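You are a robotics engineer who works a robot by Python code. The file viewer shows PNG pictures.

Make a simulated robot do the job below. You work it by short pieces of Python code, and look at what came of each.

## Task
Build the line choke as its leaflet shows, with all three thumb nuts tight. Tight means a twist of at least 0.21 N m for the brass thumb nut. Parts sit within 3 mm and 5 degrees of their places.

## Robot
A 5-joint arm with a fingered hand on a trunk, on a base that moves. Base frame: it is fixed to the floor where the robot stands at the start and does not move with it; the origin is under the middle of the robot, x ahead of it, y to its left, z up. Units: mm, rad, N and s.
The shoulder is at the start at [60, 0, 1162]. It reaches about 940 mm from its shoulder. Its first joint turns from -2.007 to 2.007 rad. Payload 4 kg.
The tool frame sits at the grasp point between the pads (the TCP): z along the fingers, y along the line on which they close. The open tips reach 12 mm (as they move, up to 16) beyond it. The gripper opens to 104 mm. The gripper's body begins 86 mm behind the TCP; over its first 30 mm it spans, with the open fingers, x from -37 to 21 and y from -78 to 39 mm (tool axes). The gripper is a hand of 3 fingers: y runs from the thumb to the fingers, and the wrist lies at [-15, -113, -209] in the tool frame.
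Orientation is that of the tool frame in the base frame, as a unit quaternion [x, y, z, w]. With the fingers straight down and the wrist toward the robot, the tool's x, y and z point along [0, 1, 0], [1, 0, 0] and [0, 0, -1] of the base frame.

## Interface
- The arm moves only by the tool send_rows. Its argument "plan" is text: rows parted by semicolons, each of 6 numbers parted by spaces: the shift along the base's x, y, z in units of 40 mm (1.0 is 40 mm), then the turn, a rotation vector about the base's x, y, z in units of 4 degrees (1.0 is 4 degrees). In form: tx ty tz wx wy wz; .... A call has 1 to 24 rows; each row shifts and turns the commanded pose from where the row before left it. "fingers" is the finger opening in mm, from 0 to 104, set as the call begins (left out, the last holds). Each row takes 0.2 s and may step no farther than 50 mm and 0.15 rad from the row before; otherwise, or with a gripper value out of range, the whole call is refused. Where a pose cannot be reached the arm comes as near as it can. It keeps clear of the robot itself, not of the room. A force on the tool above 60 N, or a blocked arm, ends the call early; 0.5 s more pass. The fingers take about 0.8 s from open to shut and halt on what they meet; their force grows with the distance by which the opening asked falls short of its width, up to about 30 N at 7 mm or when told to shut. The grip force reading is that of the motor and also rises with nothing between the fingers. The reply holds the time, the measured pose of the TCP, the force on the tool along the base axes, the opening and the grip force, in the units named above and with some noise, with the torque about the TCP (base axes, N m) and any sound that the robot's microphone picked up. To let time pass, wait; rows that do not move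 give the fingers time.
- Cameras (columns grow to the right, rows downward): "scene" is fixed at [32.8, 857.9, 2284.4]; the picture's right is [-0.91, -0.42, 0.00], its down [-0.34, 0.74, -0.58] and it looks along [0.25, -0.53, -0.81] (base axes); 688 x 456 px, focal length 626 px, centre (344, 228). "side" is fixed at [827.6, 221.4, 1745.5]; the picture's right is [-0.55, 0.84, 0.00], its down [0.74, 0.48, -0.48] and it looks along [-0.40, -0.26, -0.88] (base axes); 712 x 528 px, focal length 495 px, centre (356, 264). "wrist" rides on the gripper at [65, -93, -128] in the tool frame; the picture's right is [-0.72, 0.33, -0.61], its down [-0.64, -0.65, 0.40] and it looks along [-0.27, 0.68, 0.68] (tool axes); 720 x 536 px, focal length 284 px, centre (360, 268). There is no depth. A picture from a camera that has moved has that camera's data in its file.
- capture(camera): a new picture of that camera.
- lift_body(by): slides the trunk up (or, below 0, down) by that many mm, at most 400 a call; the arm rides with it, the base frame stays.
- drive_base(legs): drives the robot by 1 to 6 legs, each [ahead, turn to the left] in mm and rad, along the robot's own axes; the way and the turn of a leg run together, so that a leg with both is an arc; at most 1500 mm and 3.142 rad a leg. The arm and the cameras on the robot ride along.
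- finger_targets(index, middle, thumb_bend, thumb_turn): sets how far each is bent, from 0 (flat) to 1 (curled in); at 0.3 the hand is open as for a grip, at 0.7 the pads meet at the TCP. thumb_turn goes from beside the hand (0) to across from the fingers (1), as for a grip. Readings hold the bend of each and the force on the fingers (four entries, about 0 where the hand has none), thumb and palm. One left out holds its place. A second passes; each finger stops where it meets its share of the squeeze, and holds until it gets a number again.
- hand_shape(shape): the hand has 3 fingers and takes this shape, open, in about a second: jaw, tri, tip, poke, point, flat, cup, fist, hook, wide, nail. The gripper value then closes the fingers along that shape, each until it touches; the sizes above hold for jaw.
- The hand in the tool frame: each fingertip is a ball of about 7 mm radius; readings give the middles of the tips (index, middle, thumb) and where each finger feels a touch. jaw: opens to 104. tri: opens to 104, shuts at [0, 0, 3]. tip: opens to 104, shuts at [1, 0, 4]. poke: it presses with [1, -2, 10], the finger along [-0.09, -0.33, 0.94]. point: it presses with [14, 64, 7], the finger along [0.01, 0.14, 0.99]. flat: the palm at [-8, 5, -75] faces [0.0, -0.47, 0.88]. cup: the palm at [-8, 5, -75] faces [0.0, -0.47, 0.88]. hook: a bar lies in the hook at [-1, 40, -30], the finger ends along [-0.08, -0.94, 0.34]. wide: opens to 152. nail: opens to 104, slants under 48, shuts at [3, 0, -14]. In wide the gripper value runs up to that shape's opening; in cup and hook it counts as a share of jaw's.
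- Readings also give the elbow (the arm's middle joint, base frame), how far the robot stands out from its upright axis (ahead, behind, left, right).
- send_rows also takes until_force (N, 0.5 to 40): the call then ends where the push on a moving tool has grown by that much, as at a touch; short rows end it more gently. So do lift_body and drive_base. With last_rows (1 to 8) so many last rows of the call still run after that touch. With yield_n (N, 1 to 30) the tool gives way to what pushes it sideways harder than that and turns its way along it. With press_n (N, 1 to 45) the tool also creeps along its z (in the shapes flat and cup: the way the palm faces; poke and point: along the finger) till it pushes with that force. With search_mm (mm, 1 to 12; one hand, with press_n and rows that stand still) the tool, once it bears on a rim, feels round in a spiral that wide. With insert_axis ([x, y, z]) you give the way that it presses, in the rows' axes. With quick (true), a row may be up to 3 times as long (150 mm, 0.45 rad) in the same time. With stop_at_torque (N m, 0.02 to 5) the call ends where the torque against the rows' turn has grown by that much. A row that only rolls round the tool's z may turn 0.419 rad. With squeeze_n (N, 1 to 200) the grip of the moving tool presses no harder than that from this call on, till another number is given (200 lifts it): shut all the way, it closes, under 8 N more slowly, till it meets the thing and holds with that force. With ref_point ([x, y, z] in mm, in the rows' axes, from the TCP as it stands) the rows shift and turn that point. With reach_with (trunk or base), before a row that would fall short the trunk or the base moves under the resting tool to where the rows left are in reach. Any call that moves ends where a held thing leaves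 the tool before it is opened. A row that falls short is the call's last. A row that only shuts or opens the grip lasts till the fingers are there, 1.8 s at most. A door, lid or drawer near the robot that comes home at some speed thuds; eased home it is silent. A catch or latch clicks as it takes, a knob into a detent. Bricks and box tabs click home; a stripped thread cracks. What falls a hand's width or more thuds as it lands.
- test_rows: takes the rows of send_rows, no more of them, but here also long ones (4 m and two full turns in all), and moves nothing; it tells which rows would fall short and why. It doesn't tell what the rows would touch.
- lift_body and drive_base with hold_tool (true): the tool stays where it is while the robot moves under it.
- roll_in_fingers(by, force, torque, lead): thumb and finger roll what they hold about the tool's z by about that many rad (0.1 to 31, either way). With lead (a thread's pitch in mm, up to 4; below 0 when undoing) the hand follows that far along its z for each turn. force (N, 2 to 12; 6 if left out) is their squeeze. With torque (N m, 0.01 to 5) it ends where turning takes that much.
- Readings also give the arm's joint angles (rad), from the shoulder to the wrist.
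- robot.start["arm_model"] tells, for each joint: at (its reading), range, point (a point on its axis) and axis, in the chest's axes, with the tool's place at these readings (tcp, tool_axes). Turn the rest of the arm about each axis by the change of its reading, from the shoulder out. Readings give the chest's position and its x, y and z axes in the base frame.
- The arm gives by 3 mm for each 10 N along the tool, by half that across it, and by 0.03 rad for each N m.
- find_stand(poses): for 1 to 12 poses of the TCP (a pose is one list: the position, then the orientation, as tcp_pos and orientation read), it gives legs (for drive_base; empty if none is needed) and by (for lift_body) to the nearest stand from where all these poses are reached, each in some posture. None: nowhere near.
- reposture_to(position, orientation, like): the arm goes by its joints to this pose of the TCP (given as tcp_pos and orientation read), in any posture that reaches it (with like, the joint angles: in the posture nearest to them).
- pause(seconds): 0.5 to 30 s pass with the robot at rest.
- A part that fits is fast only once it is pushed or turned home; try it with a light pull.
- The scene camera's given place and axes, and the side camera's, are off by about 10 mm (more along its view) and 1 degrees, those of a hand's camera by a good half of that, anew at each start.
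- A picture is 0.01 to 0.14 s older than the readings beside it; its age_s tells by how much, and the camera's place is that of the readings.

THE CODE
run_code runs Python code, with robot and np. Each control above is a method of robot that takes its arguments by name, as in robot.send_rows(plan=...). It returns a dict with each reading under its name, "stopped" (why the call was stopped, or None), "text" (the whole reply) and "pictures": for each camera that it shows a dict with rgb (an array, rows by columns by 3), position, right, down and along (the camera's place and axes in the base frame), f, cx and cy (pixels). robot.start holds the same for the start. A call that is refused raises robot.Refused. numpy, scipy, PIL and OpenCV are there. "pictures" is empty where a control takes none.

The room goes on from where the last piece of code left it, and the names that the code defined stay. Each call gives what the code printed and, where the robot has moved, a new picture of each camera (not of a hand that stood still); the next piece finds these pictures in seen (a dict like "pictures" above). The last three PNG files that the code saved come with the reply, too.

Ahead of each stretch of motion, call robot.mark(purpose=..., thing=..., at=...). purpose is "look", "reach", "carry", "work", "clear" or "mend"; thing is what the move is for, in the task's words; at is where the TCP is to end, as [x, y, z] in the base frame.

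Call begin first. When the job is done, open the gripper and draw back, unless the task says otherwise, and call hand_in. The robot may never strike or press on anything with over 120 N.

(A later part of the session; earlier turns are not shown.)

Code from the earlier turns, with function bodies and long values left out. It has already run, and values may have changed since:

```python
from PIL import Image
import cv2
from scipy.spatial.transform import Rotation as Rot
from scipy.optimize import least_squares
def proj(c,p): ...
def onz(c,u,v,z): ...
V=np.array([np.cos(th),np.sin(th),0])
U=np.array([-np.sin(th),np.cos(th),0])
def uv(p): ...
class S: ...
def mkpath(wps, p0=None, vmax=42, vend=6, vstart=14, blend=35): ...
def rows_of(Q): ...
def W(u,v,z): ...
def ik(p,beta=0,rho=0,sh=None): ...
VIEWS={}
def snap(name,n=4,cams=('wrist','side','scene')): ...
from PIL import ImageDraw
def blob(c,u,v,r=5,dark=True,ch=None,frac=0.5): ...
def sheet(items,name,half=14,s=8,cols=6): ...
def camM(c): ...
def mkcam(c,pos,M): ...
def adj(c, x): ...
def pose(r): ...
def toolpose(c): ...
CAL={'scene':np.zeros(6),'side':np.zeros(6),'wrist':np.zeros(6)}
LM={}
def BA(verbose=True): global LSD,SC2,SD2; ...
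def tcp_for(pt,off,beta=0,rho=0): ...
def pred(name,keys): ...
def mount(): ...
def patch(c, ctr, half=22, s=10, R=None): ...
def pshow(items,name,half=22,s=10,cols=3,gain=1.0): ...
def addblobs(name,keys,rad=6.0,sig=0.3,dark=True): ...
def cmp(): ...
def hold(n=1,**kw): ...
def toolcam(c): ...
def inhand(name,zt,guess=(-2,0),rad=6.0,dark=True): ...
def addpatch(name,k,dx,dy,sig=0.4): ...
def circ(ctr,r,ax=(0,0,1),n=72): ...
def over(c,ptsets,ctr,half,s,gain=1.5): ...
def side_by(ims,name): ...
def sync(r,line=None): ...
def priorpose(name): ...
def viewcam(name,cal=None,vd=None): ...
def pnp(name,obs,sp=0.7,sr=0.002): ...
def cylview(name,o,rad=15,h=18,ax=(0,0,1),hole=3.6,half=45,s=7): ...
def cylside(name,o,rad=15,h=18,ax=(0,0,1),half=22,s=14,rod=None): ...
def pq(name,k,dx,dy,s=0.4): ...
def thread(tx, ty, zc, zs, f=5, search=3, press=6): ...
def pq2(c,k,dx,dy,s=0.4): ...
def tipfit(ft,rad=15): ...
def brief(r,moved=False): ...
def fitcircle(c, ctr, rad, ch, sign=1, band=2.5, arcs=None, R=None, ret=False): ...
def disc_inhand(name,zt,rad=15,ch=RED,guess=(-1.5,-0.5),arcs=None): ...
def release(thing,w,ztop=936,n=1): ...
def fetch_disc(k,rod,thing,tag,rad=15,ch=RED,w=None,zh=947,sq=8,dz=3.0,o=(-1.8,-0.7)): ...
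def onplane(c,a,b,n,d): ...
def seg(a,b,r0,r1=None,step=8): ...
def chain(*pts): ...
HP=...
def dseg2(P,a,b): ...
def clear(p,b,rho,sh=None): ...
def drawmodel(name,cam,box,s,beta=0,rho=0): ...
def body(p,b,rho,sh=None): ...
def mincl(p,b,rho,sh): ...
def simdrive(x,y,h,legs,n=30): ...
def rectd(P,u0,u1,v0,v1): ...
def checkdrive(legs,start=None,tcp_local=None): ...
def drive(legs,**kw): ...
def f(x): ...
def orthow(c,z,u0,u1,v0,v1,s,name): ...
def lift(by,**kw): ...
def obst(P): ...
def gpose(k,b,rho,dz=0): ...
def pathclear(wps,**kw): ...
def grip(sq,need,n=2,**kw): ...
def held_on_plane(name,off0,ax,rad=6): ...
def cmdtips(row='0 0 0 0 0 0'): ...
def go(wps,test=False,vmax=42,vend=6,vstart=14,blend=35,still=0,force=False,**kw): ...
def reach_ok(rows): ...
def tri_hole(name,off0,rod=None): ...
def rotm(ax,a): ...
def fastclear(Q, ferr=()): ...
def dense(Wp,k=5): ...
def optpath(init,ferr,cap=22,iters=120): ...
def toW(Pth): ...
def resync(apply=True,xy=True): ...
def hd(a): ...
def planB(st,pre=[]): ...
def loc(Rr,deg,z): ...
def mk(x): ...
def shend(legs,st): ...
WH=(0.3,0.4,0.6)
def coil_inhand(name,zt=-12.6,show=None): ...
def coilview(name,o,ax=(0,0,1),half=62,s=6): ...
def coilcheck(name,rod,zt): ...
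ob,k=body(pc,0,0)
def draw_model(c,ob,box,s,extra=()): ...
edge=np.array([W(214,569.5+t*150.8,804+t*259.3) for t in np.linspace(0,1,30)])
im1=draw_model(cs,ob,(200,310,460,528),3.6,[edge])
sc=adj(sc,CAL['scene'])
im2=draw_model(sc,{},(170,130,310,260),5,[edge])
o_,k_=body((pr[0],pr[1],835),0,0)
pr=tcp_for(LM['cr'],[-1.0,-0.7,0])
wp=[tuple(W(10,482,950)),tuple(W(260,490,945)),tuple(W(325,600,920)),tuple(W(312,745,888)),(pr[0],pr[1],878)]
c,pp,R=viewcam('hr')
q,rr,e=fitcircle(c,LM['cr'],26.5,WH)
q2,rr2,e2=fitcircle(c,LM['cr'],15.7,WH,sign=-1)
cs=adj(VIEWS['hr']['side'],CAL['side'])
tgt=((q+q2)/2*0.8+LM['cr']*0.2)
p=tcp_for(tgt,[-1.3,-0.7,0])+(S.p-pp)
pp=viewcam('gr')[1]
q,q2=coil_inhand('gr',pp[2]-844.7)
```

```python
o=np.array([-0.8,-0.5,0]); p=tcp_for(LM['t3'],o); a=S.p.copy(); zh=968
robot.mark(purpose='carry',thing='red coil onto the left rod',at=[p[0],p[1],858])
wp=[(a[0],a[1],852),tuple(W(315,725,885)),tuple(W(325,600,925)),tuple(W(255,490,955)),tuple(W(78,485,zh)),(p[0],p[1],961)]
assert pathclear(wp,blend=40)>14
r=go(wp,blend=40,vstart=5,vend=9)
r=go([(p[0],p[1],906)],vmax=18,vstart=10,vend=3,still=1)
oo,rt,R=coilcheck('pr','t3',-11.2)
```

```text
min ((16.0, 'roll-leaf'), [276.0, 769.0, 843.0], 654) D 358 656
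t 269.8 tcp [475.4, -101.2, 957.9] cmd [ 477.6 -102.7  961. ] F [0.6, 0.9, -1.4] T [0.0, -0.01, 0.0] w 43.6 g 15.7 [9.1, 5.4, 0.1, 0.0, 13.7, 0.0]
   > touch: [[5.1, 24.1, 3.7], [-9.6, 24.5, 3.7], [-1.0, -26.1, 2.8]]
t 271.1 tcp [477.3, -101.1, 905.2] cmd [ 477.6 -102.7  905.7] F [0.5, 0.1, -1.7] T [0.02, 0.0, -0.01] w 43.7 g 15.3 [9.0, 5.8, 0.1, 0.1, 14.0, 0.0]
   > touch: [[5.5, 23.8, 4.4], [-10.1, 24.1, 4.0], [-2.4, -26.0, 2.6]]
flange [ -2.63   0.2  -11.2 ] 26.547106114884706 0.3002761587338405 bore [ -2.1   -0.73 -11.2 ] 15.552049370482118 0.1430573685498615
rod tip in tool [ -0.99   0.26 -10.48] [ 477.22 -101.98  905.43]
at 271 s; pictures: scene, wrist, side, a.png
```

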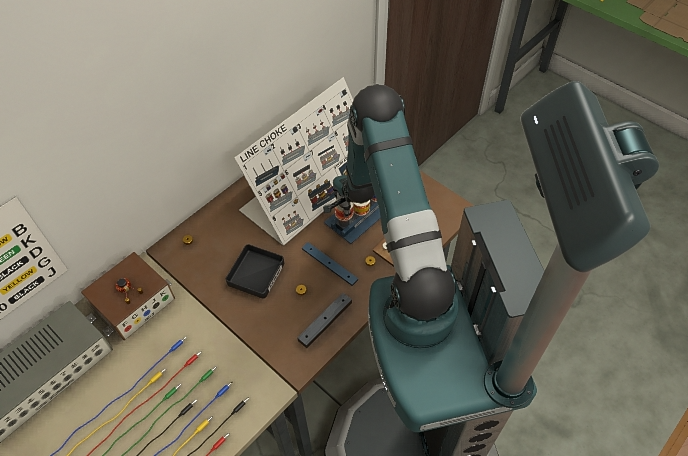

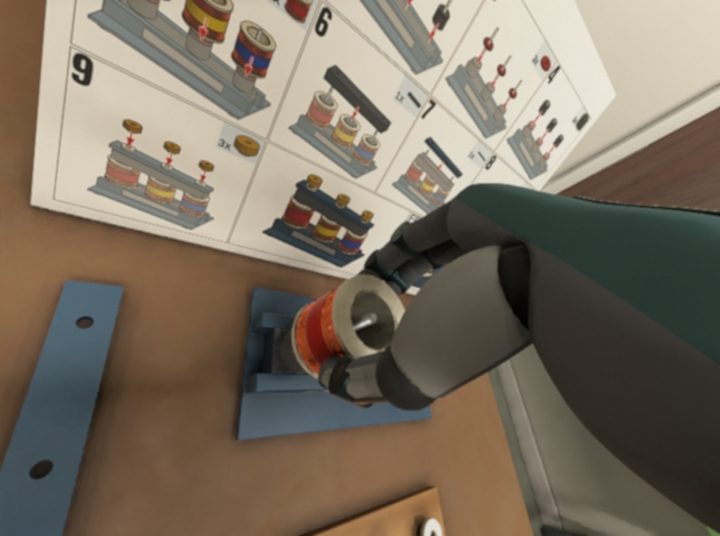

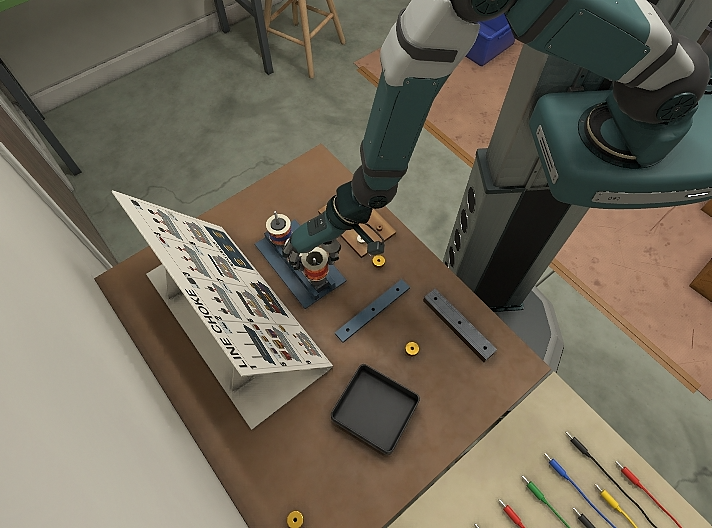

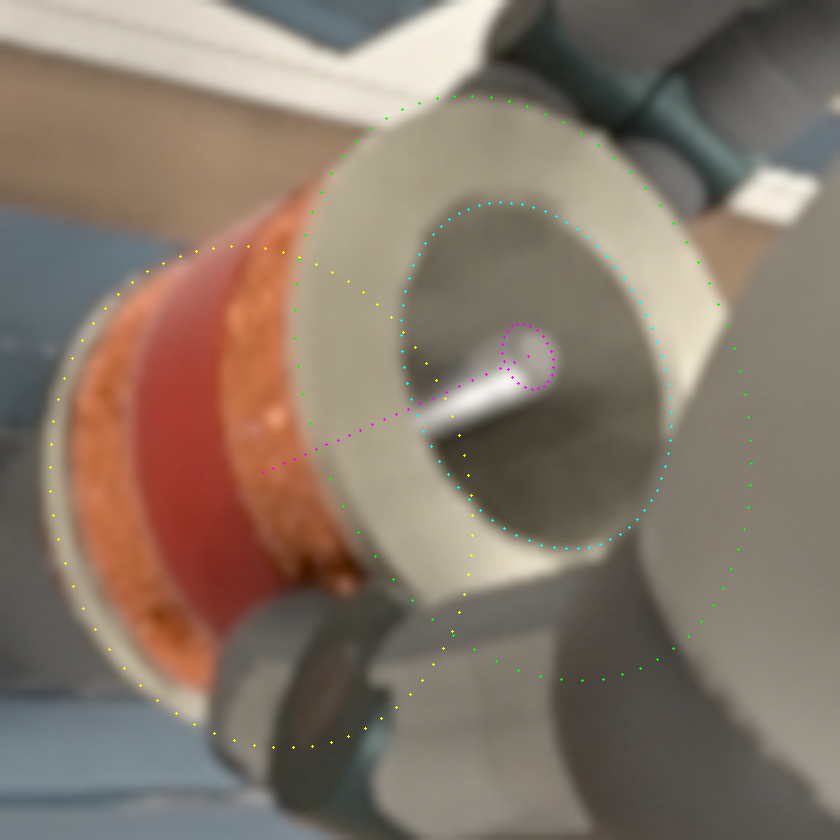

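```python
t=S.p+R@np.array([0.7,0.7,0])
r=go([(t[0],t[1],903.5),(t[0],t[1],854)],vmax=5,vstart=2,vend=3,blend=2,until_force=5); print(r['stopped'])
```

```text
t 274.0 tcp [479.0, -103.1, 860.5] cmd [ 478.6 -102.7  860.5] F [0.4, 0.2, -1.6] T [-0.03, -0.03, -0.02] w 43.7 g 15.3 [9.0, 5.6, 0.1, 0.0, 13.8, 0.0]
   > touch: [[4.8, 24.0, 4.5], [-9.4, 23.4, 3.6], [-1.1, -25.6, 2.1]]
   > stopped in row 12: the force on the tool changed by as much as was asked; the commanded pose now lies on the row's line, as far along as the tool got
stopped in row 12: the force on the tool changed by as much as was asked; the commanded pose now lies on the row's line, as far along as the tool got
at 274 s; pictures: scene, wrist, side
```

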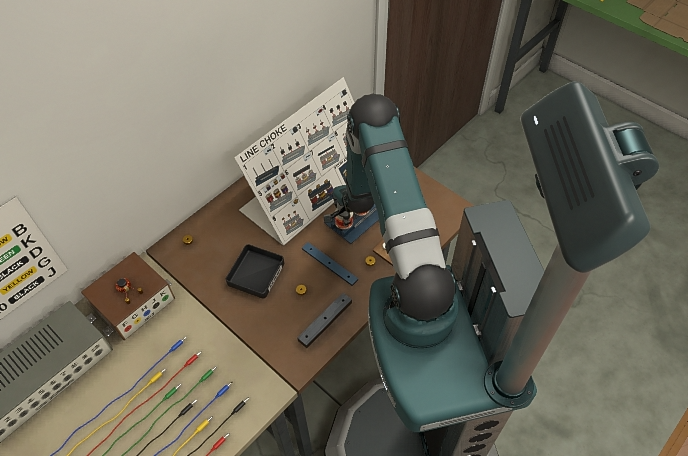

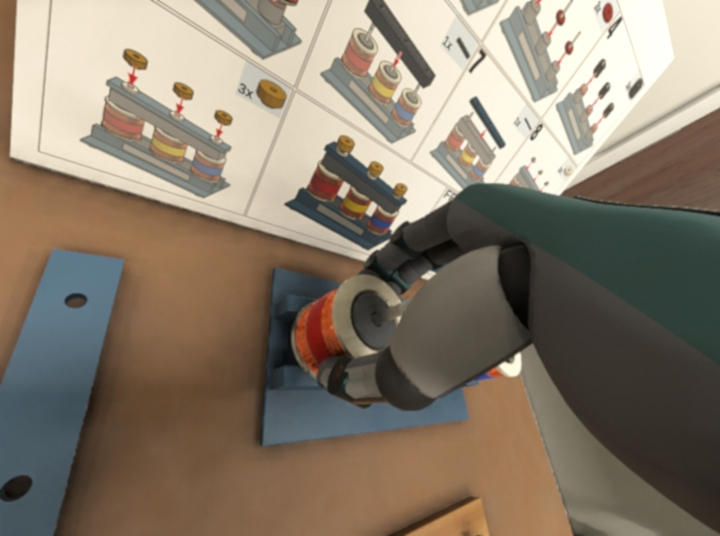

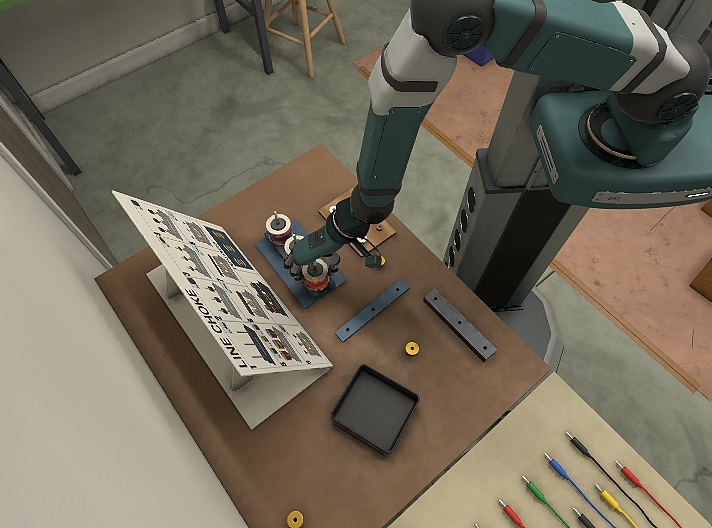

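```python
d=resync(apply=False); print(S.p)
for j in robot.start['arm_model'].get('joints',[]) if isinstance(robot.start['arm_model'],dict) else robot.start['arm_model']: print(j)
yk=tcp_for(LM['y2'],[-1.8,0,0]); a=S.p.copy(); print(uv(yk))
for z in (816.5,840,850): print(z,ik((yk[0],yk[1],z)))
wp=[(a[0],a[1],945),tuple(W(270,400,905)),tuple(W(305,345,858)),(yk[0],yk[1],842),(yk[0],yk[1],816.5)]
pathclear(wp,blend=30); go(wp,test=True,blend=30)
```

```text
cmd offset [ 0.29 -0.05 -0.63]
[ 478.56 -102.74  860.5 ]
[308.41 316.19 819.32]
816.5 {'w': array([ 284.6 ,  219.83, 1025.7 ]), 'e': array([ 453.05,  158.04, 1333.88]), 'D': np.float64(301.375923412327), 'q': array([ 1.31,  2.46, -1.28]), 'slope': np.float64(120.20777596140559)}
840 {'w': array([ 284.6 ,  219.83, 1049.2 ]), 'e': array([ 448.25,  159.8 , 1360.3 ]), 'D': np.float64(281.6371729950306), 'q': array([ 1.23,  2.53, -1.26]), 'slope': np.float64(119.26217759841)}
850 {'w': array([ 284.6 ,  219.83, 1059.2 ]), 'e': array([ 445.48,  160.82, 1371.93]), 'D': np.float64(273.41817279148216), 'q': array([ 1.2 ,  2.55, -1.25]), 'slope': np.float64(118.72095672311734)}
min ((67.0, 'fing-leaf'), [51.0, 487.0, 865.0], 447) D 281 447
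14 rows ok
at 274 s; pictures: scene, wrist, side
```

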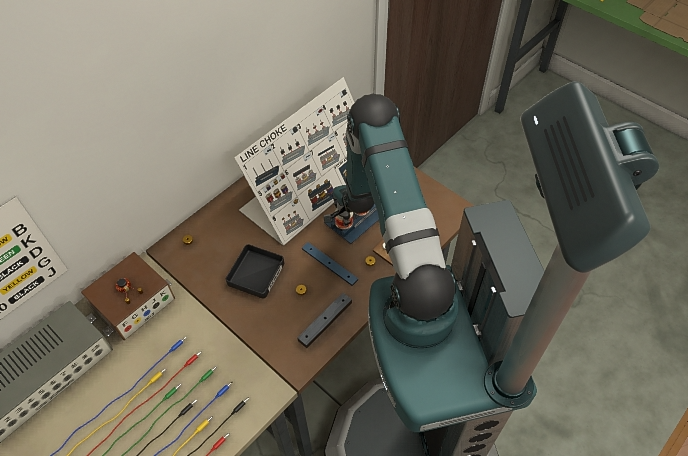

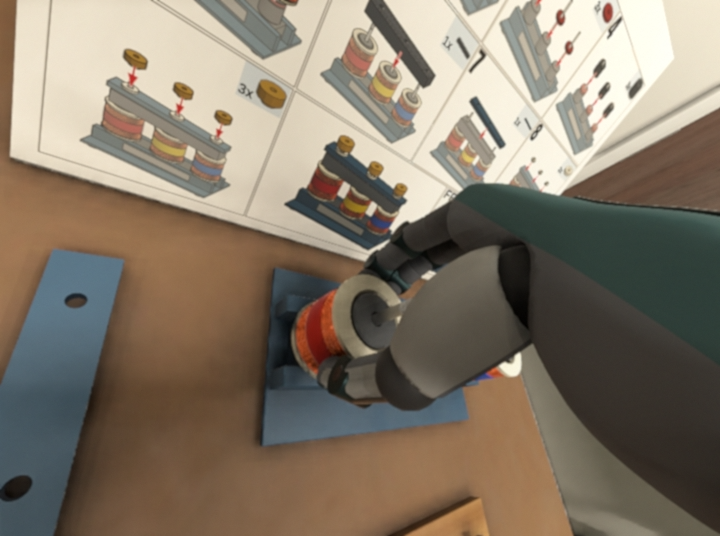

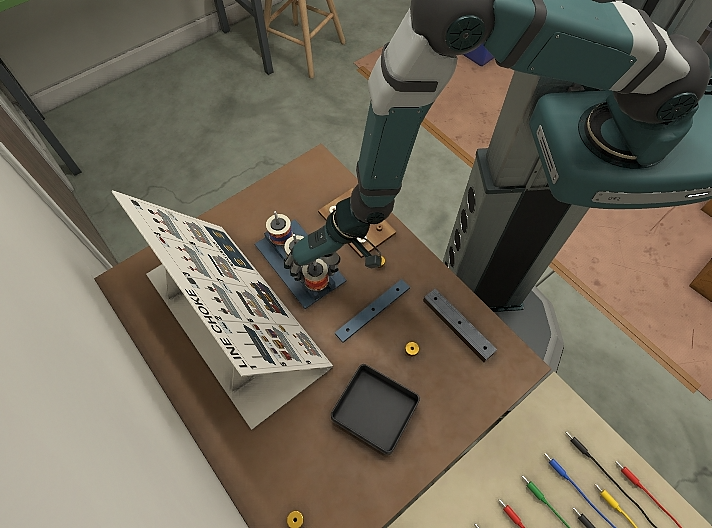

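```python
def testpose(wp):
    Q=mkpath(wp,vmax=42,vend=6,vstart=14,blend=30); rows,poses=rows_of(Q); return reach_ok(rows)
for dv in (0,-10,-20,-30):
    for z in (816,835):
        e=yk+V*dv; print(dv,z,testpose([(a[0],a[1],945),tuple(W(270,400,905)),tuple(W(305,345,858)),(e[0],e[1],z+5),(e[0],e[1],z)]))
print(robot.start['arm_model'])
```

```text
0 816 None
0 835 None
-10 816 None
-10 835 None
-20 816 None
-20 835 would fall short: row 13 (row 13: the arm would meet the robot's body; short by 16.0 mm and 0.0 rad; the last pose is in reach with the trunk moved by 50.0 mm; with reach_with the robot looks for a place from which the rows are in reach)
-30 816 None
-30 835 would fall short: row 12, 13 (row 12: the arm would meet the robot's body; short by 11.0 mm and 0.0 rad; the last pose is in reach with the trunk moved by 50.0 mm; with reach_with the robot looks for a place from which the rows are in reach)
{'at': [1.20882, 0.56863, 0.0, 1.69978, 0.0, 0.22759, -0.00716], 'range': [[-1.95477, 1.95477], [-0.31416, 2.70526], [0.0, 0.0], [0.03491, 2.56563], [0.0, 0.0], [-2.00713, 2.00713], [-3.00197, 3.00197]], 'point': [[60.0, 0.1, -99.9], [60.0, 0.1, 0.1], [79.4, -51.2, 85.9], [135.8, -200.2, 265.9], [175.1, -304.0, 221.7], [240.6, -476.9, 66.8], [255.5, -516.3, 10.9]], 'axis': [[0.0, -0.0001, -1.0], [0.9352, 0.3541, 0.0], [0.0, 0.0, 0.0], [0.9352, 0.3541, 0.0], [0.0, 0.0, 0.0], [0.9352, 0.3541, 0.0], [0.2131, -0.5629, -0.7986]], 'slides': [False, False, False, False, False, False, False], 'tcp': [294.6, -577.7, -142.5], 'tool_axes': [[0.9331, 0.3595, -0.0044], [0.3595, -0.9332, 0.0], [-0.0041, -0.0016, -1.0]]}
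at 274 s; pictures: scene, wrist, side
```

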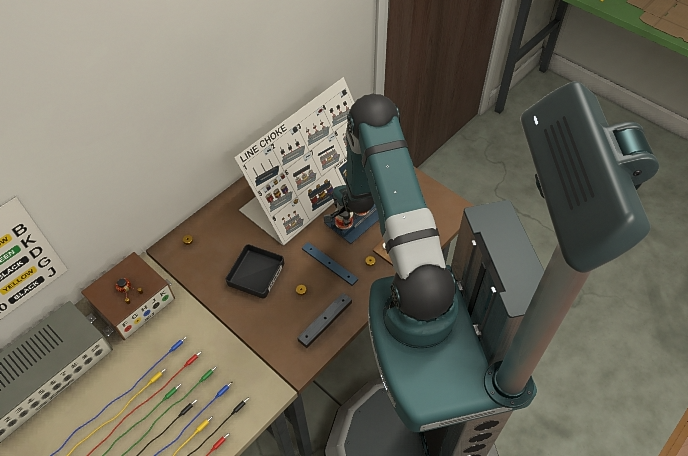

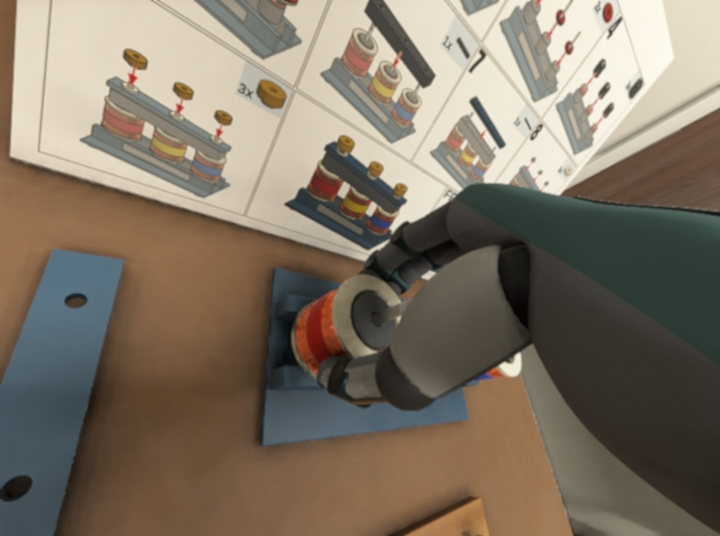

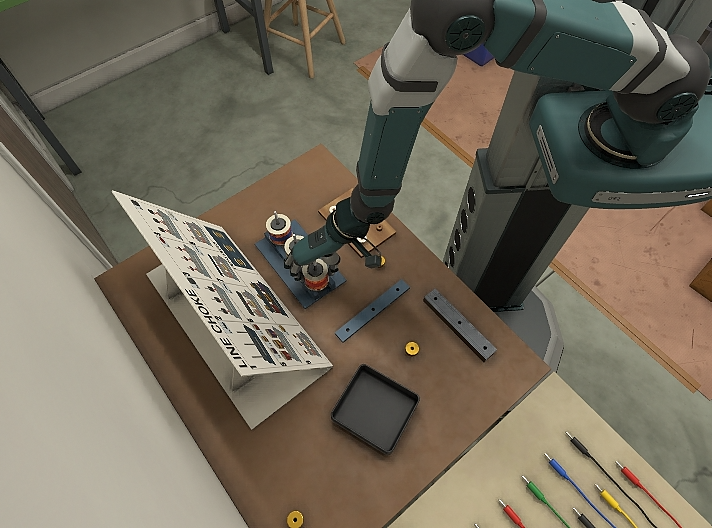

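```python
r=release('red coil',68,ztop=938,n=2)
robot.mark(purpose='reach',thing='yoke bar',at=[yk[0],yk[1],816.5])
e=yk+V*5
wp=[tuple(W(85,478,945)),tuple(W(270,410,905)),tuple(W(305,352,860)),(e[0],e[1],839)]
r=go(wp,blend=40,vstart=25,vend=3,still=1)
v=snap('hk')
c,pp,R=viewcam('hk'); cs=adj(VIEWS['hk']['side'],CAL['side']); print(pp,S.p)
pshow([(c,LM['y2'],[3.75],'y2'),(c,LM['y3'],[3.75],'y3'),(cs,np.r_[LM['t3'][:2],870],[15.7,26.5],'red seated')],'/tmp/a.png',half=30,s=7)
```

```text
t 275.4 tcp [479.1, -103.3, 860.3] cmd [ 478.6 -102.7  860.5] F [0.0, 0.2, 0.3] T [-0.03, 0.03, -0.03] w 68.7 g 0.0 [0.0, 0.0, 0.0, 0.1, 0.1, 0.1]
   > mean force: [0.02, 0.12, -0.13]
t 276.7 tcp [478.7, -103.2, 938.9] cmd [ 478.6 -102.7  938. ] F [-0.9, 0.0, -0.4] T [0.0, -0.01, -0.01] w 68.7 g 0.1 [0.0, 0.0, 0.0, 0.1, 0.0, 0.0]
t 279.5 tcp [403.5, 193.9, 837.9] cmd [401.1 193.4 837.9] F [-0.3, 0.6, 0.0] T [0.0, 0.01, 0.0] w 68.7 g 0.0 [0.0, 0.0, 0.0, 0.0, 0.0, 0.1]
[402.4  193.34 838.08] [401.11 193.36 837.9 ]
at 279 s; pictures: scene, wrist, side, a.png
```

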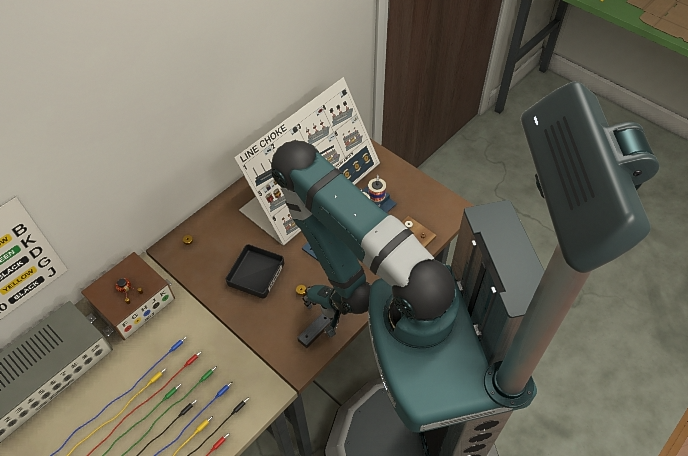

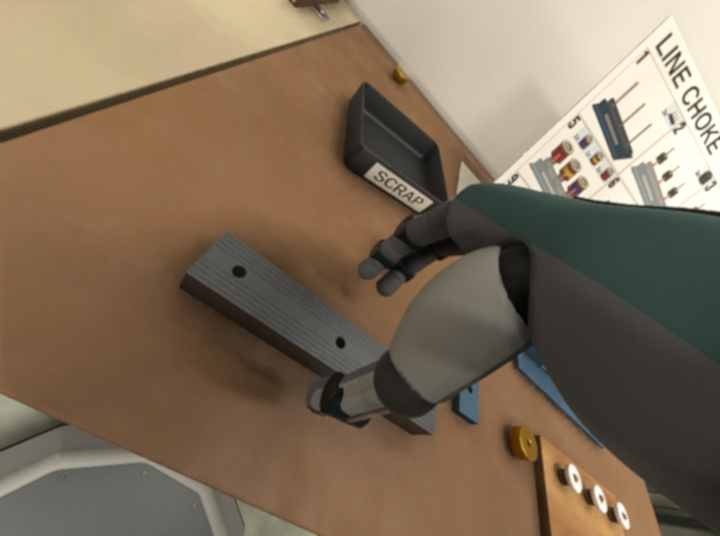

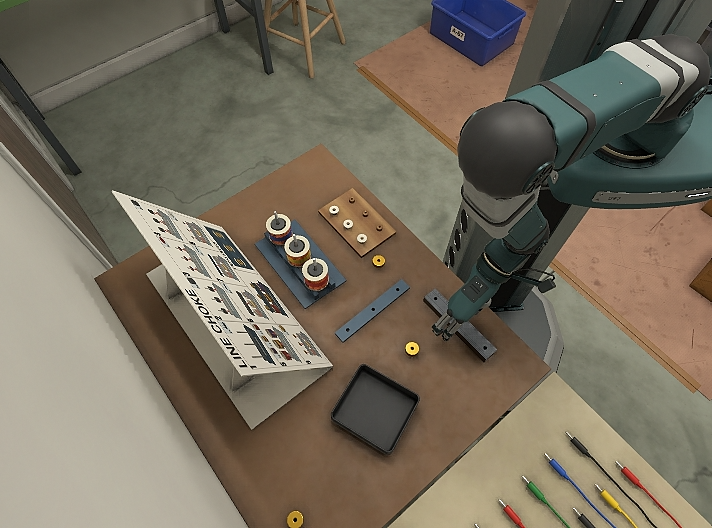

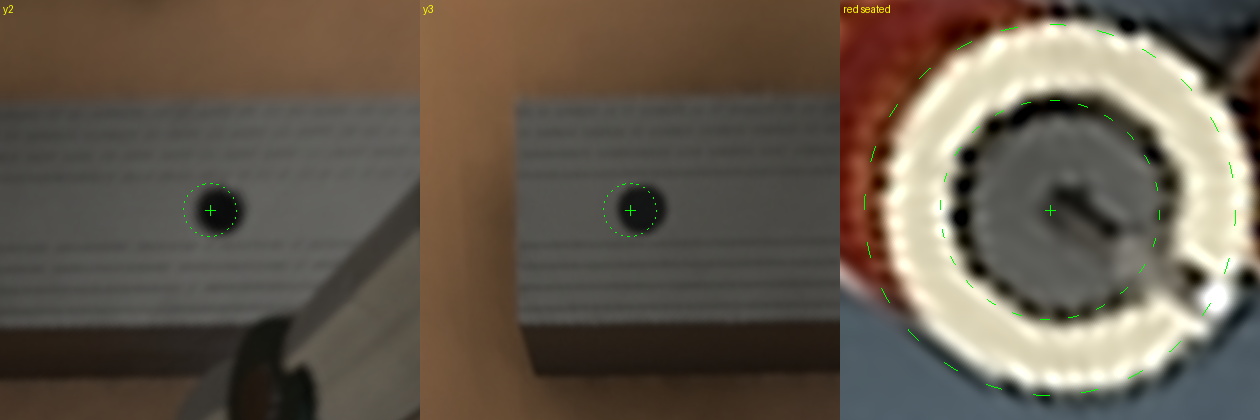

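```python
its=[]
for k in ('t3','t2','t1'):
    its.append((SD2,LM[k],[3],k+' start'))
for k in ('t3','t2','t1'):
    its.append((cs,LM[k],[3],k+' now'))
pshow(its,'/tmp/a.png',half=14,s=12)
ctr=np.r_[LM['t2'][:2],806]
pshow([(SD2,ctr,[],'start'),(cs,ctr,[],'now')],'/tmp/b.png',half=125,s=3)
```

```text
at 279 s; pictures: a.png, b.png
```

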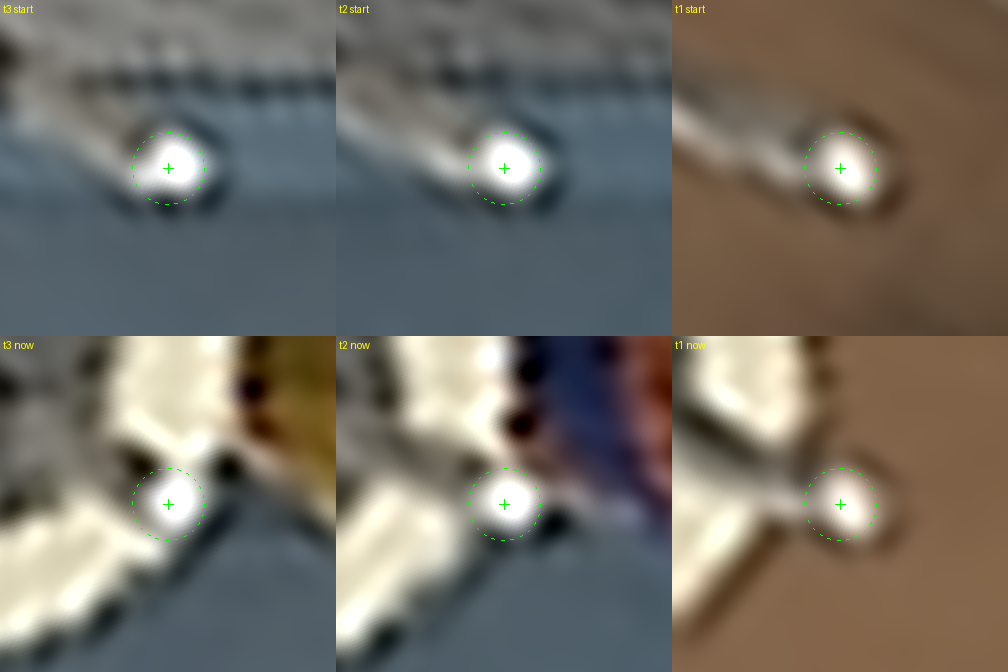

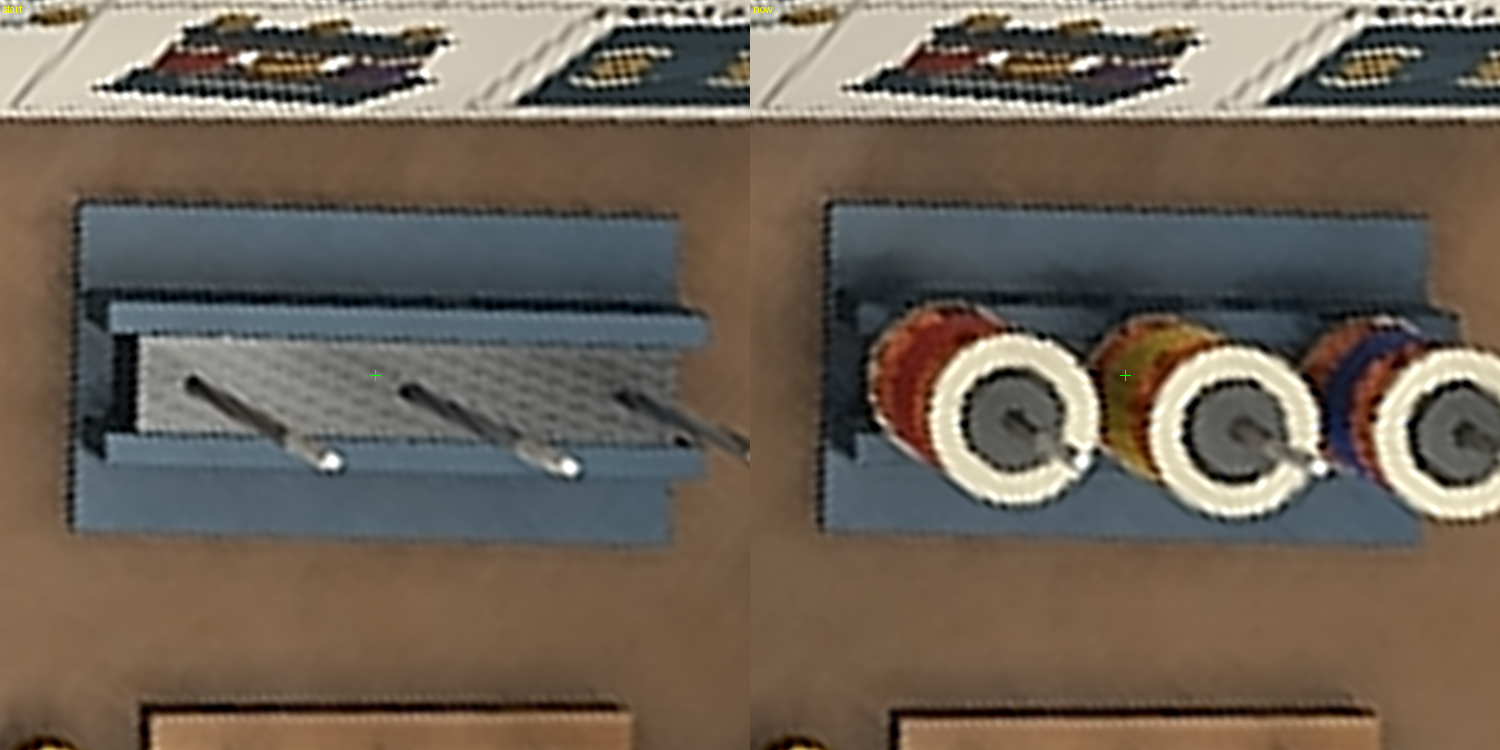

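```python
b2=blob(c,*proj(c,LM['y2']-U*1.4),r=9); y2s=onz(c,*b2,LM['y2'][2]); print(uv(y2s),uv(LM['y2']))
p=tcp_for(y2s*0.7+LM['y2']*0.3,[-1.5,-0.7,0])+(S.p-pp); print(uv(p))
r=go([(p[0],p[1],829),(p[0],p[1],816.3)],blend=8,vmax=12,vstart=6,vend=3)
r=grip(28,22,n=5)
v=snap('gk',cams=('wrist','side'))
```

```text
[305.18 315.91 819.32] [306.61 316.13 819.32]
[306.7  315.5  819.13]
t 280.5 tcp [395.6, 194.7, 815.9] cmd [395.2 193.5 816.1] F [-0.2, 0.1, -0.1] T [0.03, -0.06, -0.01] w 68.7 g 0.0 [0.1, 0.0, 0.1, 0.1, 0.0, 0.0]
t 284.1 tcp [395.1, 193.9, 816.1] cmd [395.2 193.5 816.1] F [0.4, 0.1, -0.9] T [-0.01, -0.01, 0.03] w 23.1 g 28.0 [19.5, 7.7, 0.0, 0.0, 26.4, 0.0]
   > mean force: [0.73, -0.17, 0.22]
   > touch: [[5.7, 16.5, 4.4], [-11.7, 16.9, 1.9], [-0.2, -16.4, 3.2]]
[[6.4, 20.1, 4.1], [-10.4, 20.9, 2.6], [0.1, -21.3, 3.6]]
at 284 s; pictures: scene, wrist, side
```

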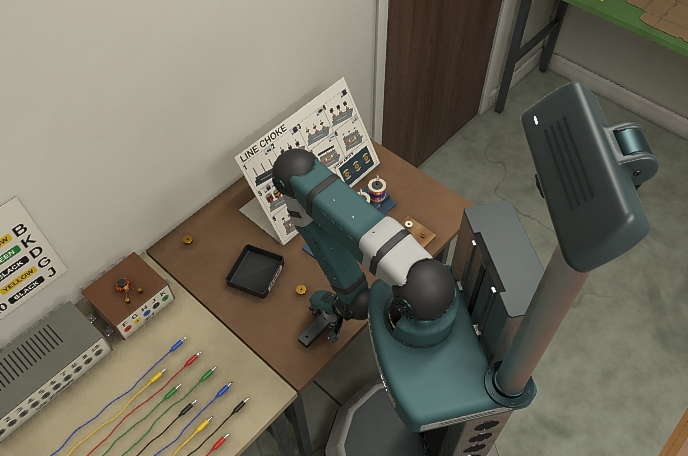

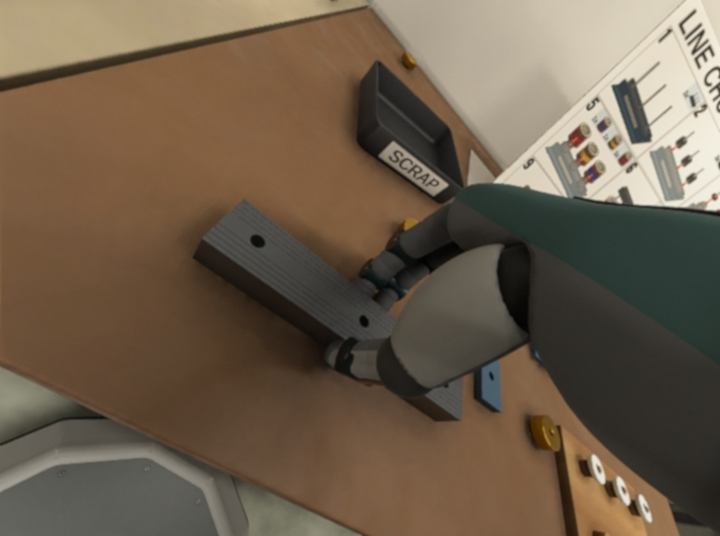

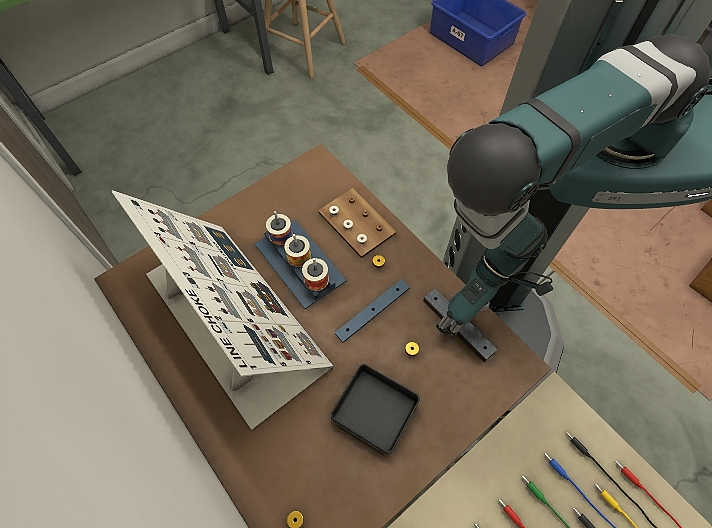

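```python
def edgemeas(c,P,T,band=3.0,ch=None,sign=0):
    # P: 3D points on an edge, T: 3D tangents. returns pixel positions of the found edge, normals, strength
    q=proj(c,P); t=proj(c,P+0.5*T)-q; t/=np.linalg.norm(t,axis=1,keepdims=True); n=np.c_[-t[:,1],t[:,0]]
    s=np.arange(-band,band+.01,0.125); img=np.asarray(c['rgb'],np.float32); G=0
    for k in (-1,0,1):
        X=q[:,None,:]+s[None,:,None]*n[:,None,:]+k*t[:,None,:]
        G=G+cv2.remap(img,(X[...,0]-.5).astype(np.float32),(X[...,1]-.5).astype(np.float32),cv2.INTER_CUBIC)/3
    D=np.gradient(G,axis=1)
    D=np.linalg.norm(D,axis=2) if ch is None else np.abs(D@np.array(ch,np.float32))
    D=cv2.GaussianBlur(D,(9,1),2); w=np.clip(D-0.6*D.max(1,keepdims=True),0,None); off=(w*s).sum(1)/(w.sum(1)+1e-9)
    return q+off[:,None]*n,n,D.max(1)*8
def segpts(a,b,step=3):
    a=np.array(a,float);b=np.array(b,float); n=max(2,int(np.linalg.norm(b-a)/step)); t=(b-a)/np.linalg.norm(b-a)
    return a+np.linspace(0,1,n)[:,None]*(b-a),np.tile(t,(n,1))
def ringpts(cx,r,a0=0,a1=360,n=16):
    a=np.radians(np.linspace(a0,a1,n,endpoint=False)); return np.c_[cx+r*np.cos(a),r*np.sin(a),0*a],np.c_[-np.sin(a),np.cos(a),0*a]
def ypts(d):
    L,Wd,H,rh=d; l,w=L/2,Wd/2
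    E=[segpts((l-3,w,0),(24,w,0)),segpts((l,-w+3,0),(l,w-3,0)),segpts((l-3,-w,0),(18,-w,0)),segpts((l-3,-w,H),(14,-w,H)),segpts((l,-w,2),(l,-w,H-2)),
       segpts((-l+3,-w,H),(-52,-w,H)),segpts((-l,-w+2,0),(-l,w-12,0)),segpts((-l,-w,2),(-l,-w,H-2)),segpts((-l+3,-w,0),(-56,-w,0)),ringpts(70,rh),ringpts(0,rh)]
    return np.vstack([e[0] for e in E]),np.vstack([e[1] for e in E])
def fitbar(name,pts,x0,d0,fitd=False,prior=None,bands=(4,2.5,2,2),show=None,box=None,s=4):
    tc=toolcam(VIEWS[name]['wrist']); x=np.array(x0,float); d=np.array(d0,float); P0,T0=pts(d0)
    def model(x,d):
        R=Rot.from_rotvec(np.radians(x[3:6])).as_matrix(); P,T=pts(d)
        return P@R.T+x[:3],T@R.T
    if fitd:
        J=[(pts(d0+np.eye(len(d))[i]*1e-3)[0]-P0)/1e-3 for i in range(len(d))]
    def mod(x,d):
        R=Rot.from_rotvec(np.radians(x[3:6])).as_matrix(); P=P0+(sum(j*(a-b) for j,a,b in zip(J,d,d0)) if fitd else 0); return P@R.T+x[:3],T0@R.T
    sg=np.array([5,5,5,5,5,5.]) if prior is None else np.array(prior)
    for b in bands:
        q,n,st=edgemeas(tc,*mod(x,d),band=b); w=np.clip(st/8,0.1,1)
        f=lambda y:np.r_[((proj(tc,mod(y[:6],y[6:] if fitd else d)[0])-q)*n).sum(1)*w/0.3,(y[:6]-x0)/sg,(y[6:]-d0)/2 if fitd else []]
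        so=least_squares(f,np.r_[x,d] if fitd else x,loss='soft_l1'); x=so.x[:6]; d=so.x[6:] if fitd else d
    cov=np.linalg.inv(so.jac.T@so.jac); print('pose',x.round(2),'dims',d.round(2),'sd',np.sqrt(np.diag(cov))[:6].round(2),'med',np.median(np.abs(so.fun))*0.3)
    if show:
        P=mod(x,d)[0]; qq=proj(tc,P); box=box or (int(qq[:,0].min()-12),int(qq[:,1].min()-12),int(qq[:,0].max()+12),int(qq[:,1].max()+12))
        draw_model(tc,{},box,s,[P]).save(show)
    return x,d
c,pp,R=viewcam('gk'); h2=R.T@(y2s-pp); print(h2,R.T@(LM['y3']-LM['y1']))
xk,dk=fitbar('gk',ypts,np.r_[h2,0,0,-2.9],np.array([173,32.5,18,3.6]),fitd=True,prior=[3,3,0.3,0.3,0.3,3],show='/tmp/a.png')
```

```text
[-2.05  0.66 -3.28] [139.97  -7.25  -0.21]
pose [-1.18  0.14 -3.53 -0.59  0.09 -3.04] dims [175.87  32.13  19.59   3.33] sd [0.06 0.12 0.16 0.36 0.08 0.05] med 0.11622535484728053
at 284 s; pictures: a.png
```

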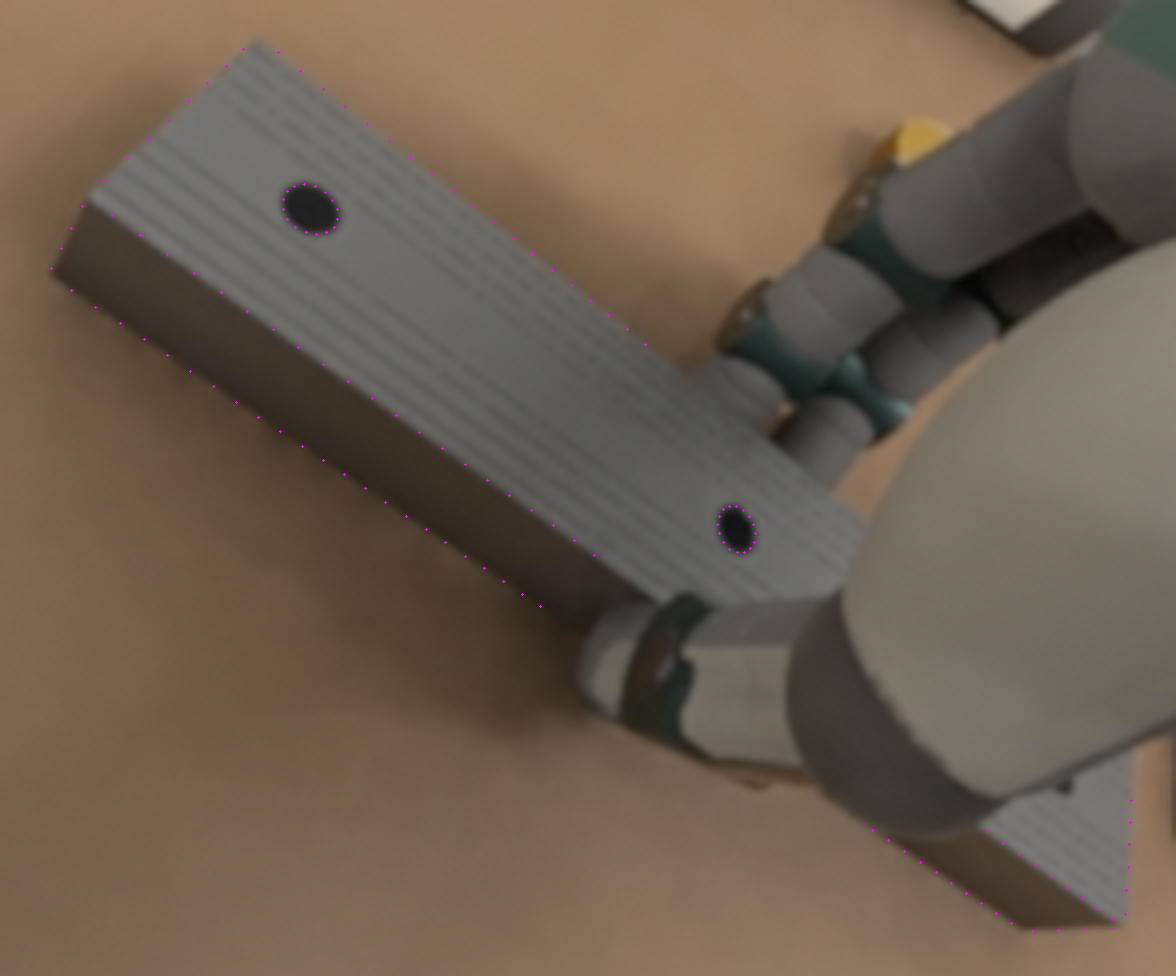

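```python
DK=np.array([176,32.1,18.6,3.4])
a=S.p.copy(); e=loc(455,57,962); print(uv(e))
pt=tcp_for(LM['t2'],[-1.2,0,0])
robot.mark(purpose='carry',thing='yoke bar onto the rods',at=[pt[0],pt[1],886])
wp=[(a[0],a[1],836),tuple(W(303,370,875)),e]
pathclear(wp,blend=25)
r=go(wp,blend=25,vstart=4,vmax=30,vend=5,still=1)
v=snap('lk',cams=('wrist','side'))
xk,_=fitbar('lk',ypts,xk,DK,show='/tmp/a.png')
```

```text
[ 724.04 -128.22  962.  ]
min ((196.0, 'fing-leaf'), [306.0, 360.0, 870.0], 286) D 188 359
Traceback (most recent call last):
  File "code111", line 8, in <module>
    r=go(wp,blend=25,vstart=4,vmax=30,vend=5,still=1)
  File "code64", line 17, in go
    assert force or bad is None,bad
           ^^^^^^^^^^^^^^^^^^^^
AssertionError: would fall short: row 3, 4, 5, 6, 7, 8, 9, 10, 11, 12, 13, 14 (row 3: joint 3 at its end (1 is at the shoulder); short by 40.0 mm and 0.087 rad; another posture of the arm reaches the last pose; with reach_with the robot looks for a place from which the rows are in reach)
at 284 s; pictures: scene, wrist, side
```

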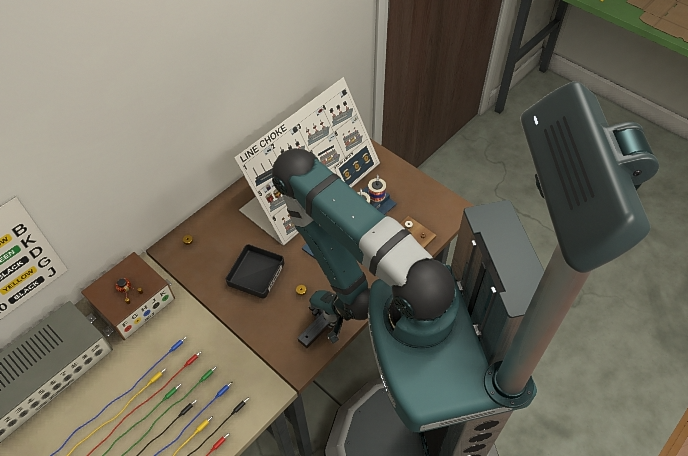

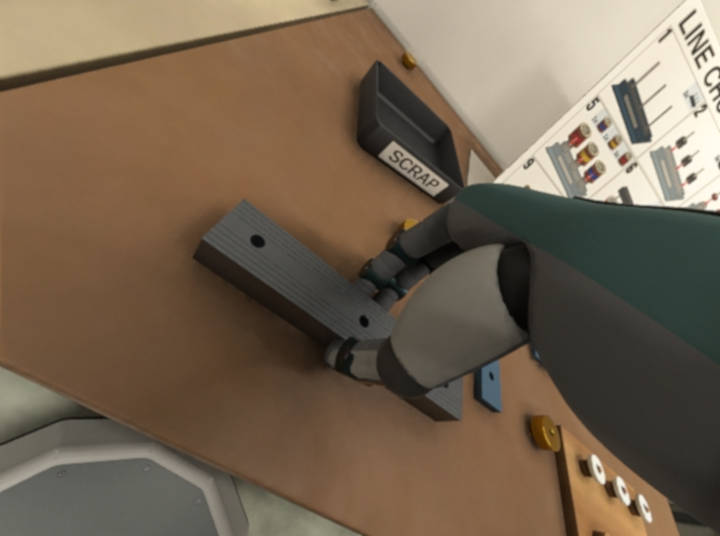

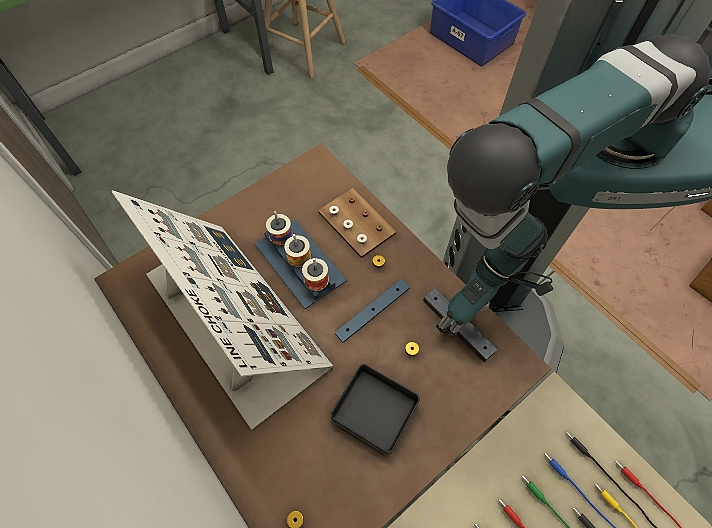

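```python
e=loc(455,-57,962); print(uv(e)); assert abs(uv(e)[0]-285)<15
wp=[(a[0],a[1],836),tuple(W(303,370,875)),e]
pathclear(wp,blend=25)
r=go(wp,blend=25,vstart=4,vmax=30,vend=5,still=1)
v=snap('lk',cams=('wrist','side'))
xk,_=fitbar('lk',ypts,xk,DK,show='/tmp/a.png')
```

```text
[289.32 499.06 962.  ]
min ((120.6, 'fing-leaf'), [289.0, 499.0, 962.0], 359) D 284 359
t 287.1 tcp [565.3, 118.6, 963.2] cmd [564.2 120.  962.4] F [-0.7, -0.2, -8.6] T [0.02, -0.03, -0.04] w 22.2 g 27.7 [18.4, 6.7, 0.0, 0.0, 25.6, 0.0]
   > touch: [[6.2, 16.1, 5.3], [-10.6, 16.1, 3.8], [0.2, -15.5, 3.4]]
pose [-1.66 -0.4  -2.51  0.83  2.81 -2.27] dims [176.   32.1  18.6   3.4] sd [0.04 0.07 0.1  0.12 0.1  0.07] med 0.10917676892526891
at 287 s; pictures: scene, wrist, side, a.png
```

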